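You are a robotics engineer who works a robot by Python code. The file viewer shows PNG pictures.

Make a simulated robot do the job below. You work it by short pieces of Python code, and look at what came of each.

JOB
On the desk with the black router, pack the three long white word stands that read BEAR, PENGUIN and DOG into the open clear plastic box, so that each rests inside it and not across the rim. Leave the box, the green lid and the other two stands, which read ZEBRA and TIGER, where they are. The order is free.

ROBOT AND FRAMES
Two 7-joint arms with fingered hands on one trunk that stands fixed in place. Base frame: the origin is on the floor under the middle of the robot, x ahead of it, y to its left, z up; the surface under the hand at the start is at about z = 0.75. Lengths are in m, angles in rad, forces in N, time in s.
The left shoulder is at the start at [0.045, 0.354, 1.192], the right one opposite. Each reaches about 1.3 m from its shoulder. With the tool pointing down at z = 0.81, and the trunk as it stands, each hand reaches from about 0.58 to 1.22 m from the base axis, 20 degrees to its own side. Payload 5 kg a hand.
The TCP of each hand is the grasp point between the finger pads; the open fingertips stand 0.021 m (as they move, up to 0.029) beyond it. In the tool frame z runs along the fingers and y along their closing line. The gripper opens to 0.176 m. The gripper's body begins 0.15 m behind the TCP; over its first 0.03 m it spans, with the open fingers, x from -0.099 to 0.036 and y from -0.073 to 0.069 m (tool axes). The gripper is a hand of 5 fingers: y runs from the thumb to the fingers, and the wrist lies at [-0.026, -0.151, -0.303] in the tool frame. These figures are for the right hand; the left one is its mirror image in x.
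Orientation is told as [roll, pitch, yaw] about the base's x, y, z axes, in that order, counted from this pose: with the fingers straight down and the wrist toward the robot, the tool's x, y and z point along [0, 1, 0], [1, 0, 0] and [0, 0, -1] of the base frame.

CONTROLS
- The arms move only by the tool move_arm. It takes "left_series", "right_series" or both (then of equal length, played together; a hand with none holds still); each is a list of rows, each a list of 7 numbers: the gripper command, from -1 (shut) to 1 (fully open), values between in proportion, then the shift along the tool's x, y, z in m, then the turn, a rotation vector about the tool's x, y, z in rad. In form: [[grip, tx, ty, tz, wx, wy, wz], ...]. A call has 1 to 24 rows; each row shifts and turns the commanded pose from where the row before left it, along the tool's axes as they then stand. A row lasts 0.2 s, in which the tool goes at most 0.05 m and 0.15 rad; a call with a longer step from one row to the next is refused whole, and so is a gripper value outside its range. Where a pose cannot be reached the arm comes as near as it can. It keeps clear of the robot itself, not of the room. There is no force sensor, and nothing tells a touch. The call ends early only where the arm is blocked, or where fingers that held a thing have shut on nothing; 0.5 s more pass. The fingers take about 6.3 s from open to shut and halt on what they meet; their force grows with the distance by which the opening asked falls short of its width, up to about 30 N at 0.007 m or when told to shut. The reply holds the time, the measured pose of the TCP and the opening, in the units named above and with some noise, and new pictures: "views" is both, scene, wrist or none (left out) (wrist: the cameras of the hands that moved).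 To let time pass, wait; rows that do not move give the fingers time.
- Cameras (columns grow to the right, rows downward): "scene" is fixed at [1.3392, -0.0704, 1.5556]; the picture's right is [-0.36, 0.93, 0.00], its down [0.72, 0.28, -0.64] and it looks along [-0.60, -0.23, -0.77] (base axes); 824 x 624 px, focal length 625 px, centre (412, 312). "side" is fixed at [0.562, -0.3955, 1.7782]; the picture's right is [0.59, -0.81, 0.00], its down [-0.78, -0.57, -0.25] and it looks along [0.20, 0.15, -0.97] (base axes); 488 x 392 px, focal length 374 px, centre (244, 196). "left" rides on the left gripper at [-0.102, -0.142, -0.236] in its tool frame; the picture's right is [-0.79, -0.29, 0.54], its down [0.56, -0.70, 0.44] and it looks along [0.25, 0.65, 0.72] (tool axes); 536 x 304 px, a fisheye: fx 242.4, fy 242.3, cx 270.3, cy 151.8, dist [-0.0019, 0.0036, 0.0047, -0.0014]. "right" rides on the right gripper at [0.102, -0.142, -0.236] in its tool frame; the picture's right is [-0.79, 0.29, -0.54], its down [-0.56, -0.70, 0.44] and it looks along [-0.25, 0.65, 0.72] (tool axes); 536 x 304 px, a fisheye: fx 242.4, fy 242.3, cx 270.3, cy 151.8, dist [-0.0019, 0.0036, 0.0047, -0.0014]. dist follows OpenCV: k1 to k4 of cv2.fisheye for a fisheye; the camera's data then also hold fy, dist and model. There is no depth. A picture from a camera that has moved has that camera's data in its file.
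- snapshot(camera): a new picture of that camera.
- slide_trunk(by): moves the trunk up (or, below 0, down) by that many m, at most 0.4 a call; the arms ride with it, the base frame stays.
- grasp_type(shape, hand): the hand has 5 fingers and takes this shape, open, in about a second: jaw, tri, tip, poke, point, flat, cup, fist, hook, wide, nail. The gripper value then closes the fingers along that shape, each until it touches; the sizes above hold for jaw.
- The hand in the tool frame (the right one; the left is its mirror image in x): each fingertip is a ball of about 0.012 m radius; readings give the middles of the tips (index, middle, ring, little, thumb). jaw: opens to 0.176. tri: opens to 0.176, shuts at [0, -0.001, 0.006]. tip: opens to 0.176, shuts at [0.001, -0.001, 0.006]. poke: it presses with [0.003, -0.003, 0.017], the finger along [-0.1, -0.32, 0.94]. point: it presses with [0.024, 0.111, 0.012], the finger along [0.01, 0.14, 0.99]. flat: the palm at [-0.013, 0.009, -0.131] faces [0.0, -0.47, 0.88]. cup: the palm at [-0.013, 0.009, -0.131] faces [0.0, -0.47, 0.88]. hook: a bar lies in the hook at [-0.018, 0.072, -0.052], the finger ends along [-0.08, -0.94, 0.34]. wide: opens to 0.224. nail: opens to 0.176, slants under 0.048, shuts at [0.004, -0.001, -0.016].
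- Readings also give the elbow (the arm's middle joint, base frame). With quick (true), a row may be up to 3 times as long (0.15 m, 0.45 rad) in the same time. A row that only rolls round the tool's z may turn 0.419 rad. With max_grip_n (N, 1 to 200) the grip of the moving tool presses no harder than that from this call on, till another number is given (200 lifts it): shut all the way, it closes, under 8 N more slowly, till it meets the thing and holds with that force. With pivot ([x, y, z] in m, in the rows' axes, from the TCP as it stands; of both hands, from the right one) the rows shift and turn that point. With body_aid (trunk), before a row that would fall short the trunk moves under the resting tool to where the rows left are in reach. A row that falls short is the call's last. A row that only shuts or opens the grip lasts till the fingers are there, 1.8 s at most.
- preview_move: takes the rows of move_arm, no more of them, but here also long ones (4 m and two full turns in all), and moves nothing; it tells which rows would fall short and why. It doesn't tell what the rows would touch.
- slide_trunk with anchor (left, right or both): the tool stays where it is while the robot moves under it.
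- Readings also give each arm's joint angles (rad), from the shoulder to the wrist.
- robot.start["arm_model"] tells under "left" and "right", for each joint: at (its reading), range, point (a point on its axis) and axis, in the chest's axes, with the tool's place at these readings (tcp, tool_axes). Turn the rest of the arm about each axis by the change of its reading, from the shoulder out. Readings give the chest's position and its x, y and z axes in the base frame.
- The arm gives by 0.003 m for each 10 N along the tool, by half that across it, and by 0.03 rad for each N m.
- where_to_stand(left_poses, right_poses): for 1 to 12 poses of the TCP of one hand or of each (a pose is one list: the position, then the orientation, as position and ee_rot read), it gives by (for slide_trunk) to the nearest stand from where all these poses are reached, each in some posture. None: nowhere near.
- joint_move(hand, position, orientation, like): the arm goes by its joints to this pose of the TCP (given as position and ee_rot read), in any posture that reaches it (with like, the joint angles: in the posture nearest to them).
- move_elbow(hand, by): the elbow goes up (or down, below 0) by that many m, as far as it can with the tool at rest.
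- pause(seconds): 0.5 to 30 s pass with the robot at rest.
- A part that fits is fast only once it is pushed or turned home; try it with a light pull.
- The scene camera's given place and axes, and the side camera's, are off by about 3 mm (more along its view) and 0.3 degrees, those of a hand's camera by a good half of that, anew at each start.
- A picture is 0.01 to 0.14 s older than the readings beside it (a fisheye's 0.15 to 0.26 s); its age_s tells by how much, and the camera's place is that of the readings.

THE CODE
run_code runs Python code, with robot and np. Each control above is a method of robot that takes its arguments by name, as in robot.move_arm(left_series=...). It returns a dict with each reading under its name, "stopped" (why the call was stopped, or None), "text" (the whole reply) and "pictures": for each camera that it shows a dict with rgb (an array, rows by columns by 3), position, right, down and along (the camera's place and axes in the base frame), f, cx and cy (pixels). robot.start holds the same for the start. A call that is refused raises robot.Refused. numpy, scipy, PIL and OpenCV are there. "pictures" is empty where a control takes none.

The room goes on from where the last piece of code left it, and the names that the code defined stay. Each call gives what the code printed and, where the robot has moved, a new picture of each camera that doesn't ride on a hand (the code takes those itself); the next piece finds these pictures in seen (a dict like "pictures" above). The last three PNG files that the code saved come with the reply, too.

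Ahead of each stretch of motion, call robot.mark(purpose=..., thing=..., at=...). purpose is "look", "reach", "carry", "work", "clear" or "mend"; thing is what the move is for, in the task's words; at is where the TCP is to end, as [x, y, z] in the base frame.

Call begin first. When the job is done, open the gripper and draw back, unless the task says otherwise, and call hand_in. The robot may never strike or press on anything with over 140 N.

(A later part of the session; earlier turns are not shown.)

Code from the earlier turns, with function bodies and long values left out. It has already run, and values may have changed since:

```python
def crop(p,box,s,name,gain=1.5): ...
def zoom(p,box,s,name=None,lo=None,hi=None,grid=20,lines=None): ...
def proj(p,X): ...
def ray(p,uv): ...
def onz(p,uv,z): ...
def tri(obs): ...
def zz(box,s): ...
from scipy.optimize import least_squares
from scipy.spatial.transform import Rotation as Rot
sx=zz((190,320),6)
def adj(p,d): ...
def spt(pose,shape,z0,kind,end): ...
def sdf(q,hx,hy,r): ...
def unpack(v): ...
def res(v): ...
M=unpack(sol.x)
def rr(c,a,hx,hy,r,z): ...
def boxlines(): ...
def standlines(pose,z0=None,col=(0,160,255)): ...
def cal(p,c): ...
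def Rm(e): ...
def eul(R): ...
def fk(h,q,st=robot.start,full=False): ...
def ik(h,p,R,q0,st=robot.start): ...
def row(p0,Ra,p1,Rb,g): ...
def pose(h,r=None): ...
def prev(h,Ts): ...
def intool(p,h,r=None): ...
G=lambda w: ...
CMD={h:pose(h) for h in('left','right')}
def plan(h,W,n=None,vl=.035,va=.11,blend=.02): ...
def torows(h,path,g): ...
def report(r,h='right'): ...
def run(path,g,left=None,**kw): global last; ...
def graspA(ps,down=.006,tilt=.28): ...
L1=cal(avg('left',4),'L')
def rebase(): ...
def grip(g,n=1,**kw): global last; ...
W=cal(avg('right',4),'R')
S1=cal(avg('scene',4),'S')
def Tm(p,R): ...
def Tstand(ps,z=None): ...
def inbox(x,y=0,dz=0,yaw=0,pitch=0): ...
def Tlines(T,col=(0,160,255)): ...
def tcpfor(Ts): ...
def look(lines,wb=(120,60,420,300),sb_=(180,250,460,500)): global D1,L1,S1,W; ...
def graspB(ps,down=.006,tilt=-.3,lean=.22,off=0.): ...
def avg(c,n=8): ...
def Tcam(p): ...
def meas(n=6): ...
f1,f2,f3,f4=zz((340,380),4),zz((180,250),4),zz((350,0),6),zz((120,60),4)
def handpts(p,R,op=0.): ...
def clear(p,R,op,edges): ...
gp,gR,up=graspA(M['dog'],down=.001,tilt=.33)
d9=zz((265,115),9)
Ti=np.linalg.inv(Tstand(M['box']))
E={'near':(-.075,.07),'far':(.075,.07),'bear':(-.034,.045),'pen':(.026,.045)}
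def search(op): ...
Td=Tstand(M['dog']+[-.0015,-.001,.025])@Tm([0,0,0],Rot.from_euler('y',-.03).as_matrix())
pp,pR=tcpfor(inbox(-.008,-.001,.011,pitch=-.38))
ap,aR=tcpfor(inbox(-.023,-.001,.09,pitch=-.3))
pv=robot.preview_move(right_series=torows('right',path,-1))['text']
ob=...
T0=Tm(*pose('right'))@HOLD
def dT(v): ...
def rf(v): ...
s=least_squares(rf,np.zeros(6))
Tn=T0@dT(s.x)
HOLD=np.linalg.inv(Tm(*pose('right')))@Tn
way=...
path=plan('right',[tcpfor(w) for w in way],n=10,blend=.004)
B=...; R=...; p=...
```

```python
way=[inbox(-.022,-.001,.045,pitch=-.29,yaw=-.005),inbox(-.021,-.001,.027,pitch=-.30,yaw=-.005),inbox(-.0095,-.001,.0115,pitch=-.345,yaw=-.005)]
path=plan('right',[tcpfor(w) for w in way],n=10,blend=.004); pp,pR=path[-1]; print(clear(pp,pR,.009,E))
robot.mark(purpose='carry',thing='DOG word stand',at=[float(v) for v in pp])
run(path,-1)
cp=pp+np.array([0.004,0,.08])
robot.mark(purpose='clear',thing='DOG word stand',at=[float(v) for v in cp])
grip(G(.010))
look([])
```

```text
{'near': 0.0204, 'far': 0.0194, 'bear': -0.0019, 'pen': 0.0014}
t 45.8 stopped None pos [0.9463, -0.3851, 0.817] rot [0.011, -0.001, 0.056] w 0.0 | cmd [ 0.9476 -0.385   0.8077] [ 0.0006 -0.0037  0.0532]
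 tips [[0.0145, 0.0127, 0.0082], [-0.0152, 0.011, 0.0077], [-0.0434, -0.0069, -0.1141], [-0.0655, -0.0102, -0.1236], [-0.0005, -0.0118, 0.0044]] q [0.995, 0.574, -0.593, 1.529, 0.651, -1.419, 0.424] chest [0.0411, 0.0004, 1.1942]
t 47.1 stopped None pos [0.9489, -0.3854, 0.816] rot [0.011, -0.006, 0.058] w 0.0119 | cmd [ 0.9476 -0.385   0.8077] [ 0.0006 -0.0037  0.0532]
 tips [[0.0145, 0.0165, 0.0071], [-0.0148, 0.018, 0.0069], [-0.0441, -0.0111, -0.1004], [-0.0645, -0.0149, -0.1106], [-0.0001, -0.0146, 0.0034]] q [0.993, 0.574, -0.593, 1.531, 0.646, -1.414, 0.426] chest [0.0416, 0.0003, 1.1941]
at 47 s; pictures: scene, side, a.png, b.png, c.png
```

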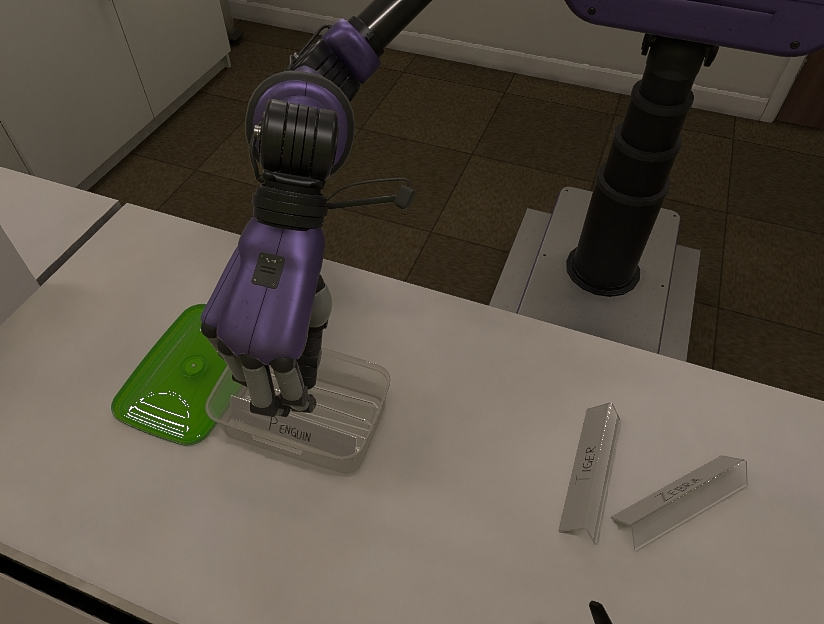

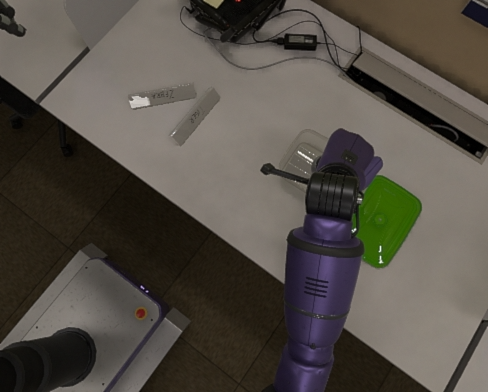

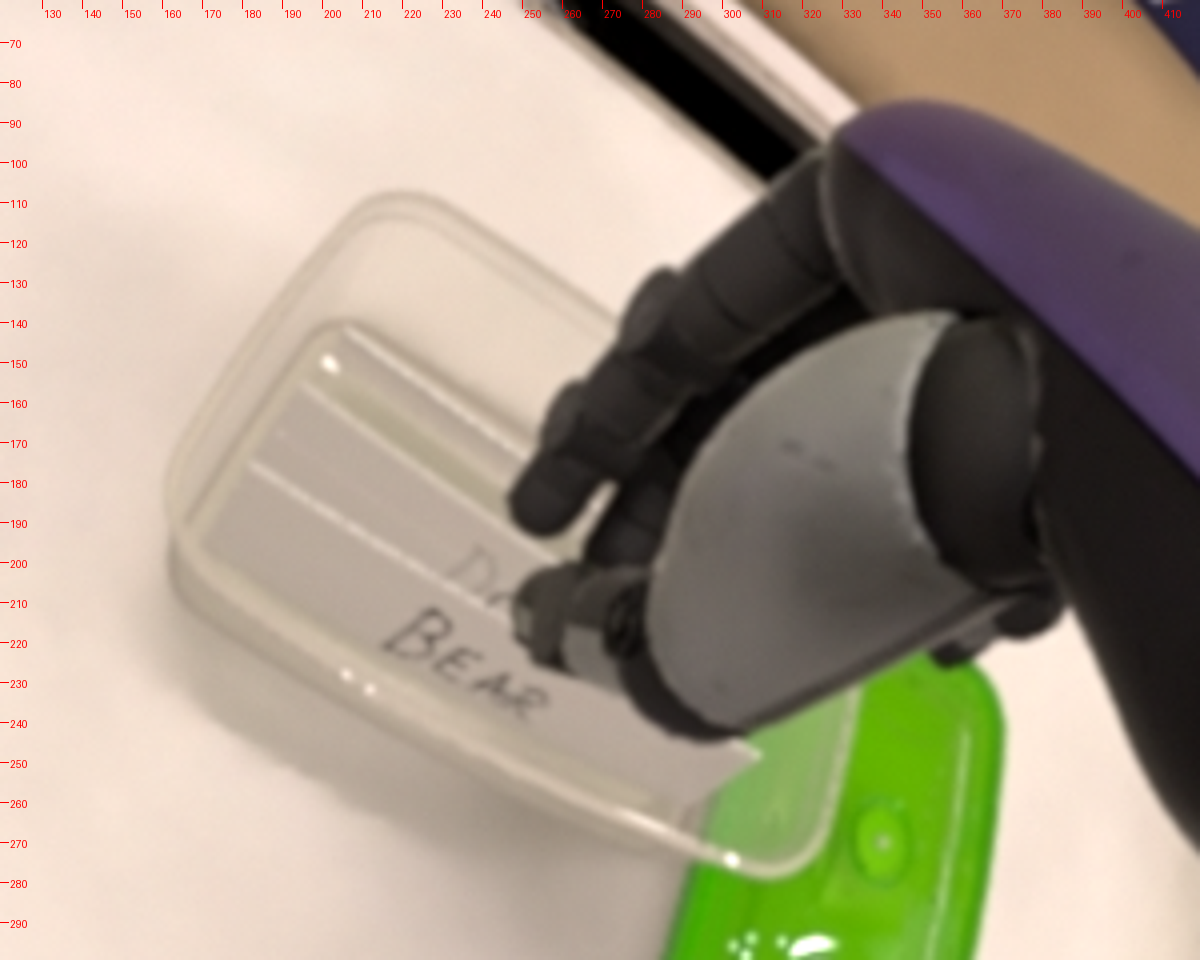

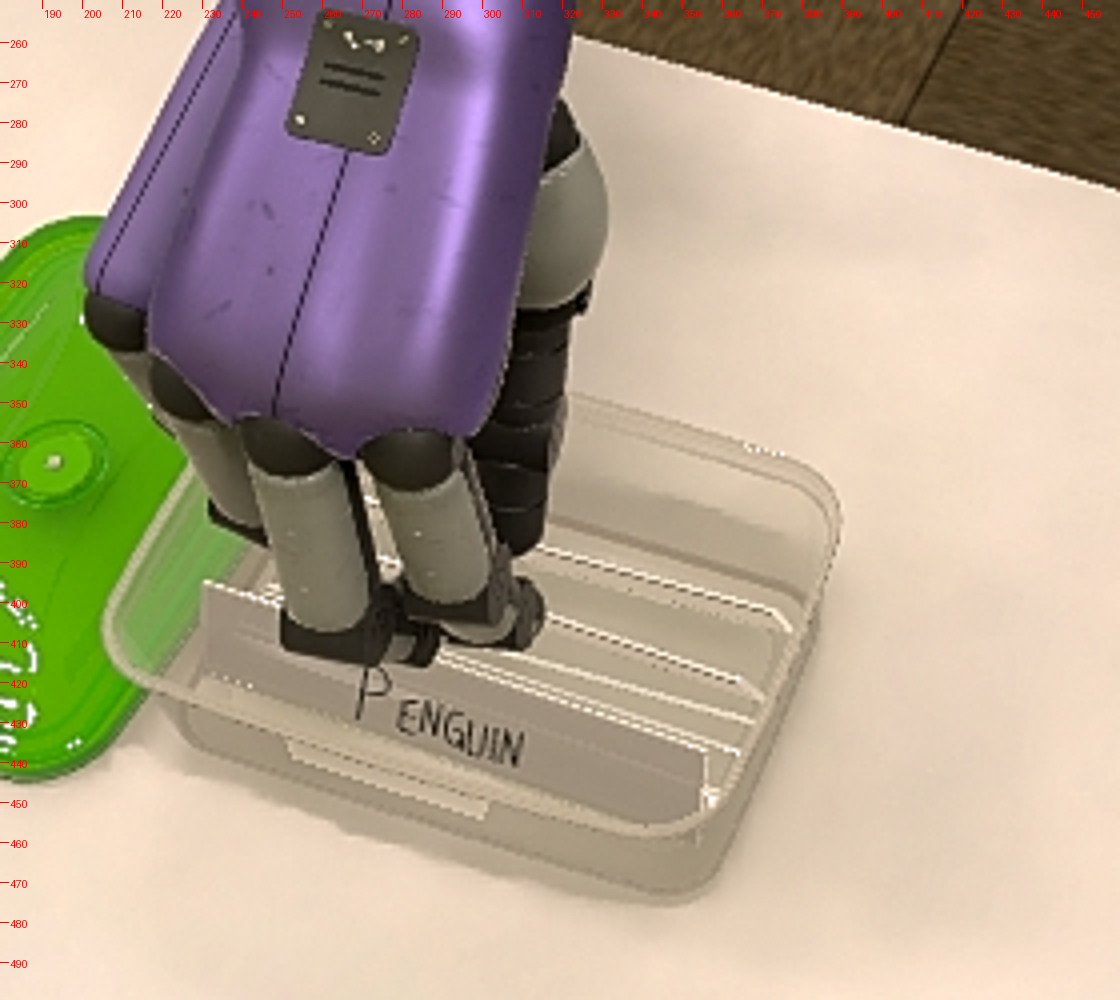

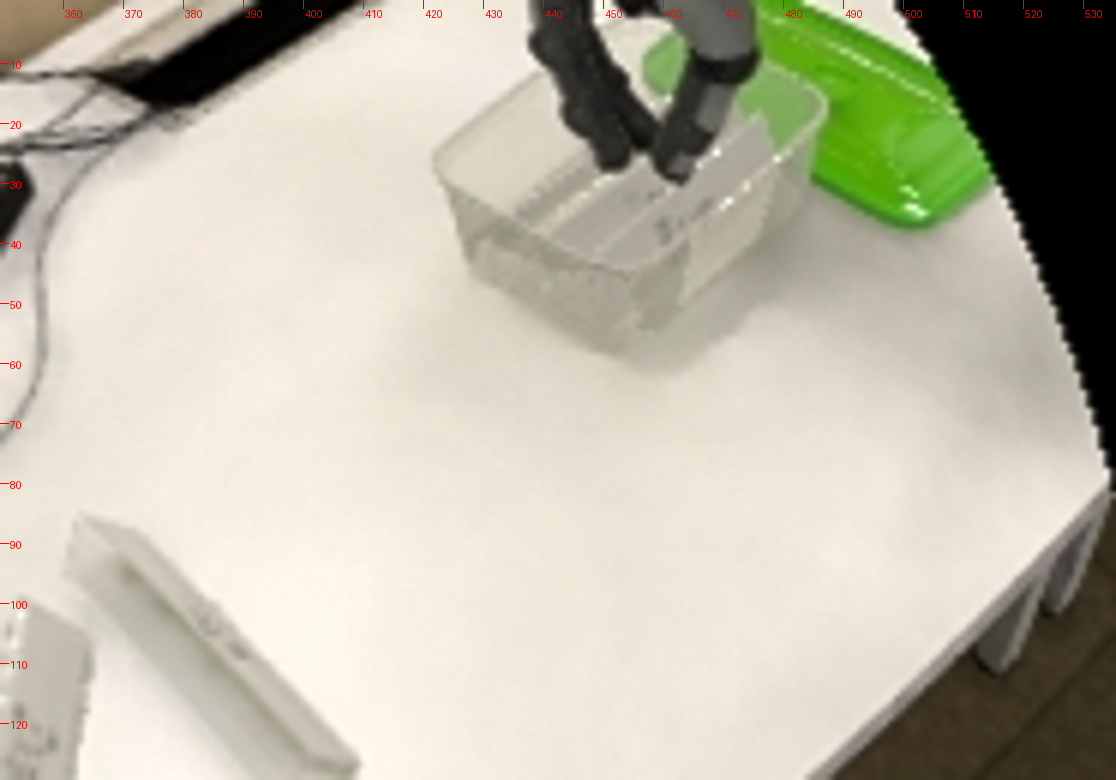

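```python
p,R=CMD['right']; ep=np.array([.76,-.50,1.04])
robot.mark(purpose='clear',thing='DOG word stand',at=[float(v) for v in ep])
path=plan('right',[(p+[.002,0,.13],R),(ep,Rm([0,0,0]))],n=22,blend=.03)
gs=[G(.010) if q[2]<.85 else 1. for q,_ in path]
run(path+[path[-1]],gs+[1.])
look([])
zoom(S1,(190,320,410,490),6,'b.png',lo=50,hi=160,grid=10)
zoom(D1,(265,115,395,225),9,'c.png',lo=70,hi=170,grid=10)
zoom(W,(100,50,300,220),6,'a.png',grid=10)
```

```text
t 52.0 stopped None pos [0.7587, -0.5011, 1.0368] rot [0.002, -0.003, -0.002] w 0.1686 | cmd [ 0.76 -0.5   1.04] [-0.  0. -0.]
 tips [[0.0156, 0.096, 0.0072], [-0.0148, 0.0996, 0.0061], [-0.0428, -0.0113, -0.0969], [-0.0632, -0.0147, -0.1081], [-0.0001, -0.1019, 0.0041]] q [1.059, 0.932, -0.396, 1.976, 0.997, -1.775, 0.572] chest [0.0416, -0.0008, 1.1932]
at 62 s; pictures: scene, side, b.png, c.png, a.png
```

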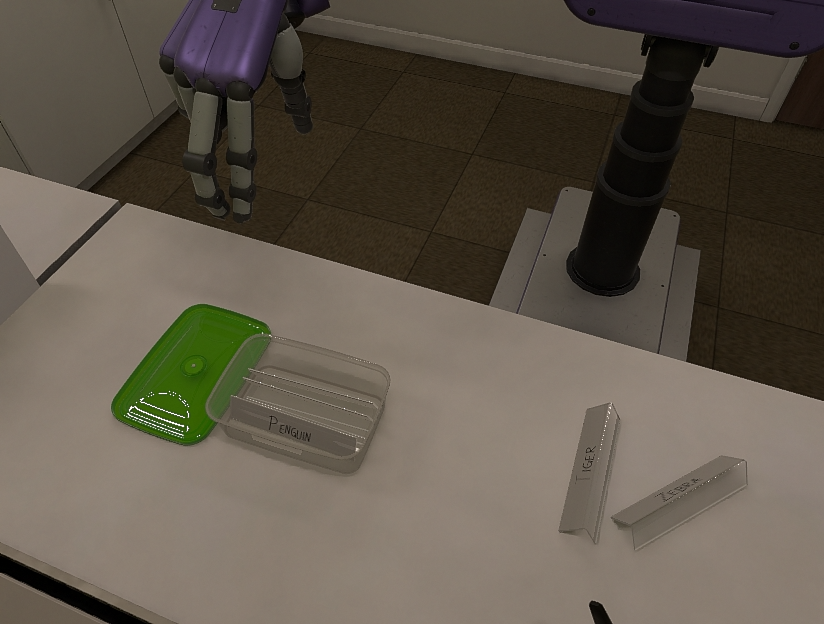

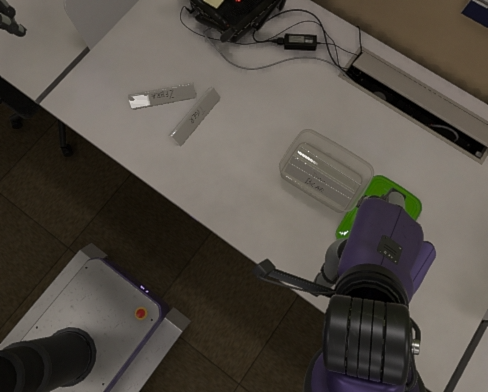

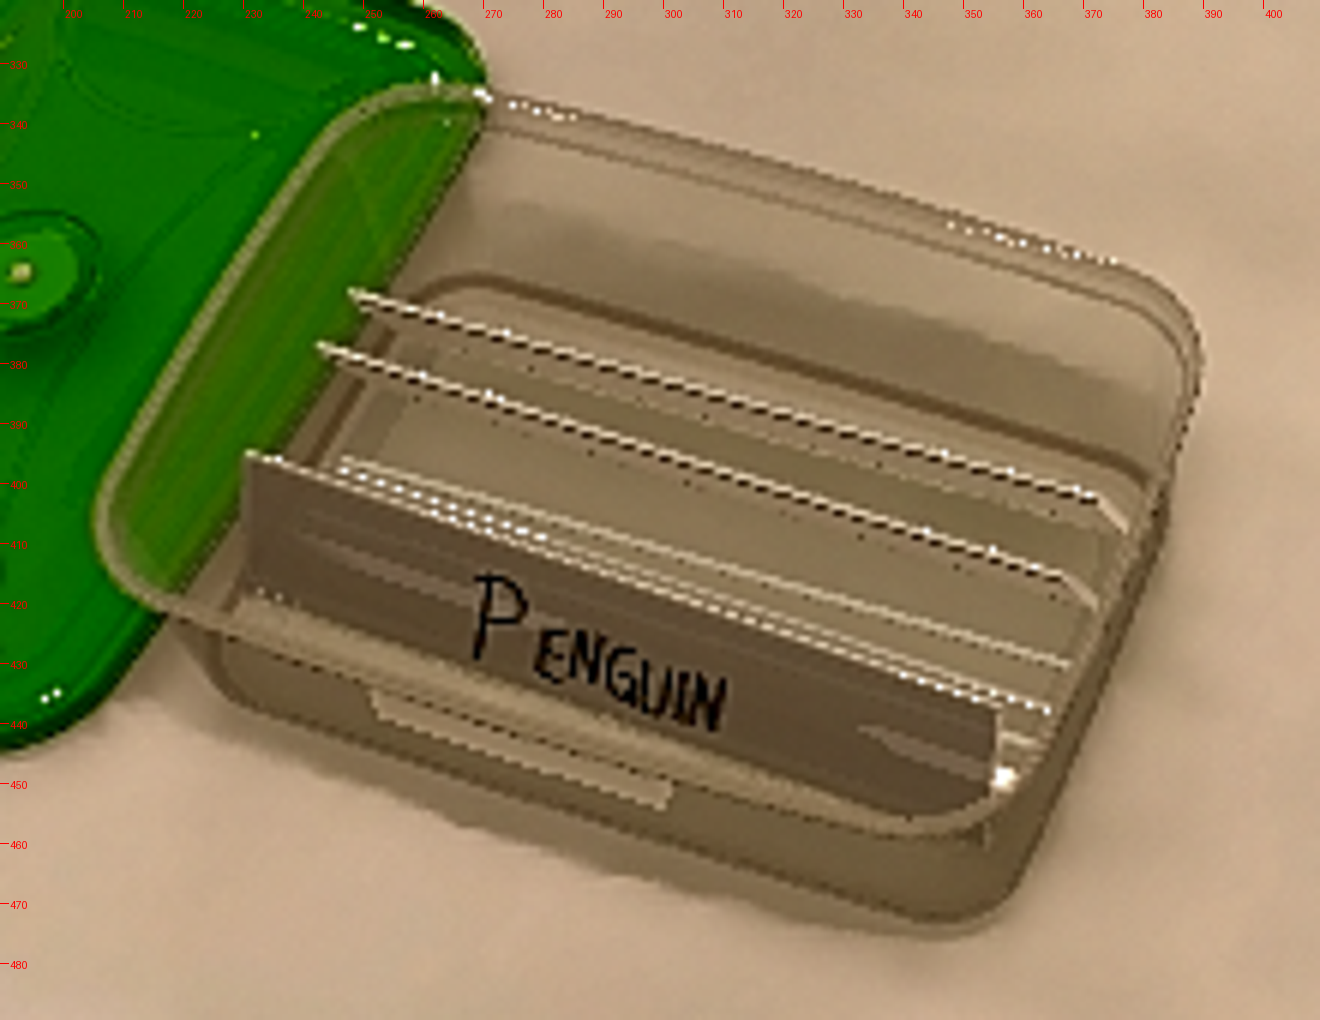

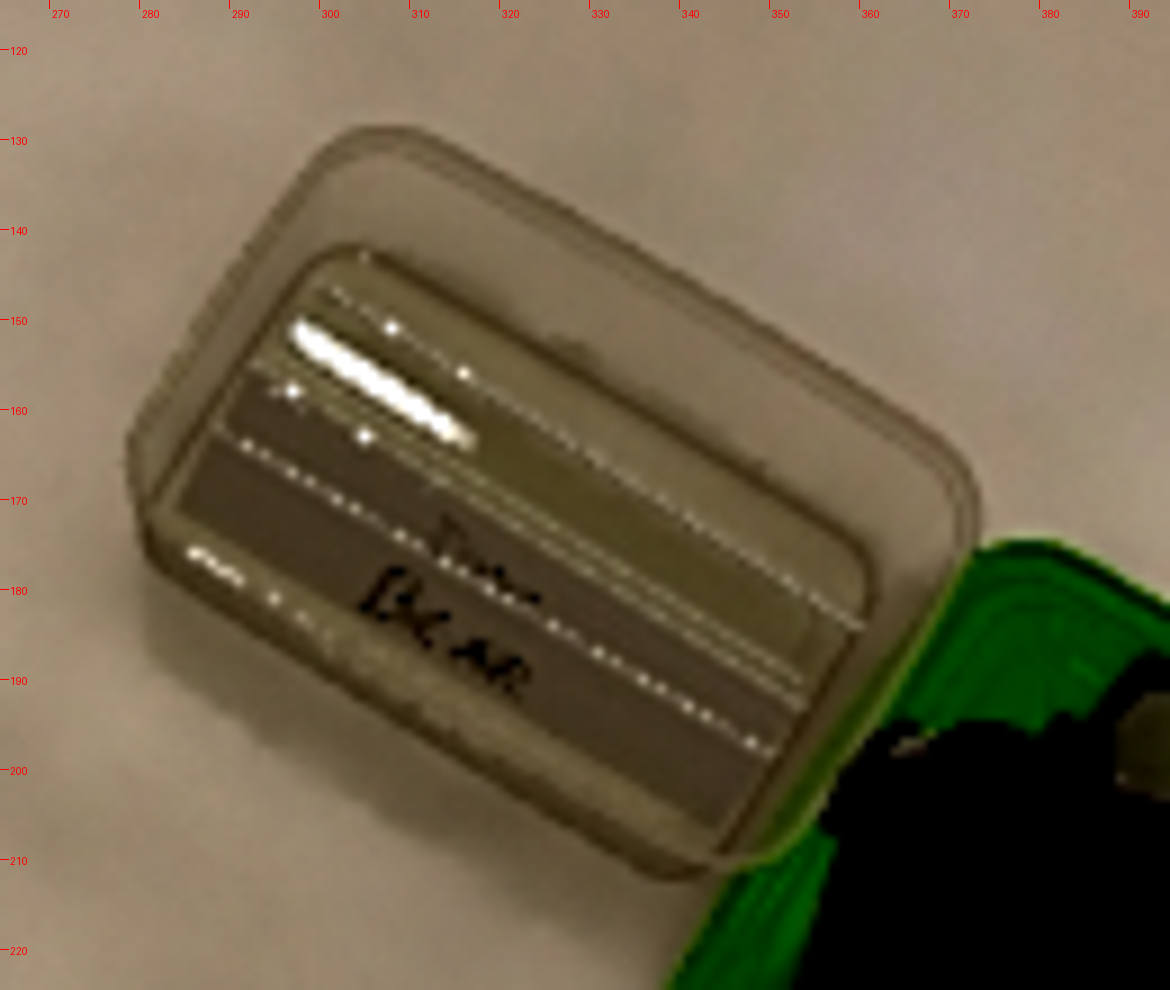

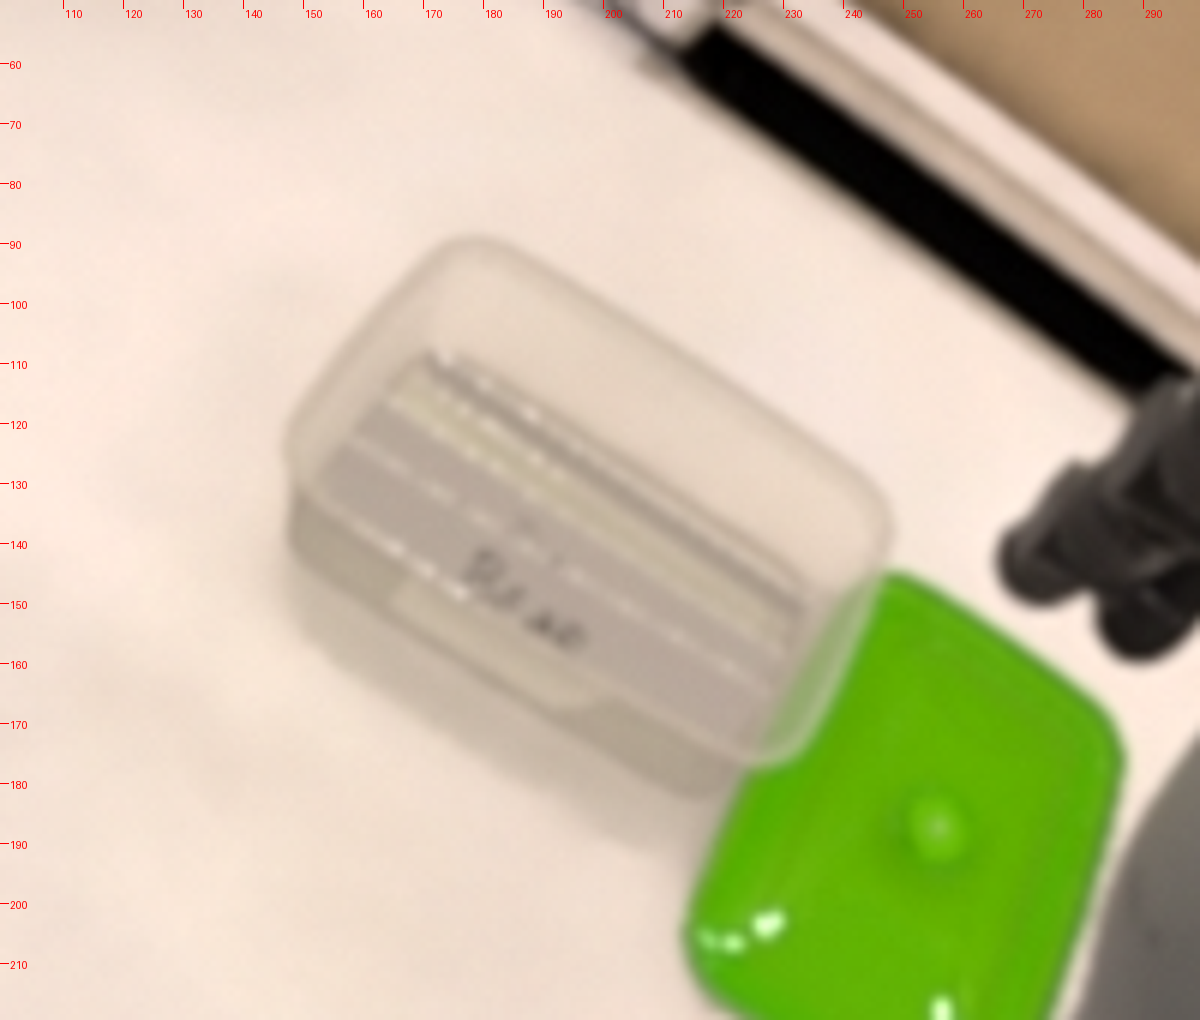

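```python
for k,(a,b) in {'bear R':((349,292),(780,757)),'bear L':((1100,500),(213,428)),'dog R':((317,345),(810,708)),'dog L':((1065,577),(250,360)),'pen R':((246,452),(864,630)),'pen L':((1000,707),(322,280))}.items():
    x,e=tri([(S1,sx(*a)),(D1,d9(*b))]); print(k,(Ti@np.r_[x,1])[:3],e)
print('rim half sizes, height',M['top'])
```

```text
bear R [-0.0249 -0.0995  0.0452] [array([-0.4, -0. ]), array([-0.2, -0. ])]
bear L [-0.0292  0.0968  0.0436] [array([-0.1, -0. ]), array([-0., -0.])]
dog R [-0.0074 -0.099   0.0468] [array([-0.7, -0.1]), array([-0.4, -0. ])]
dog L [-0.0053  0.0981  0.0475] [array([ 0.4, -0. ]), array([0.2, 0. ])]
pen R [ 0.024  -0.1011  0.0446] [array([-0.5, -0. ]), array([-0.3, -0. ])]
pen L [0.0301 0.0946 0.0453] [array([-0.5, -0. ]), array([-0.2, -0. ])]
rim half sizes, height [0.0786 0.1165 0.0329 0.0701]
at 62 s; pictures: none, as the robot has not moved
```

Request:
hand_in()

```text
Handed in.
```

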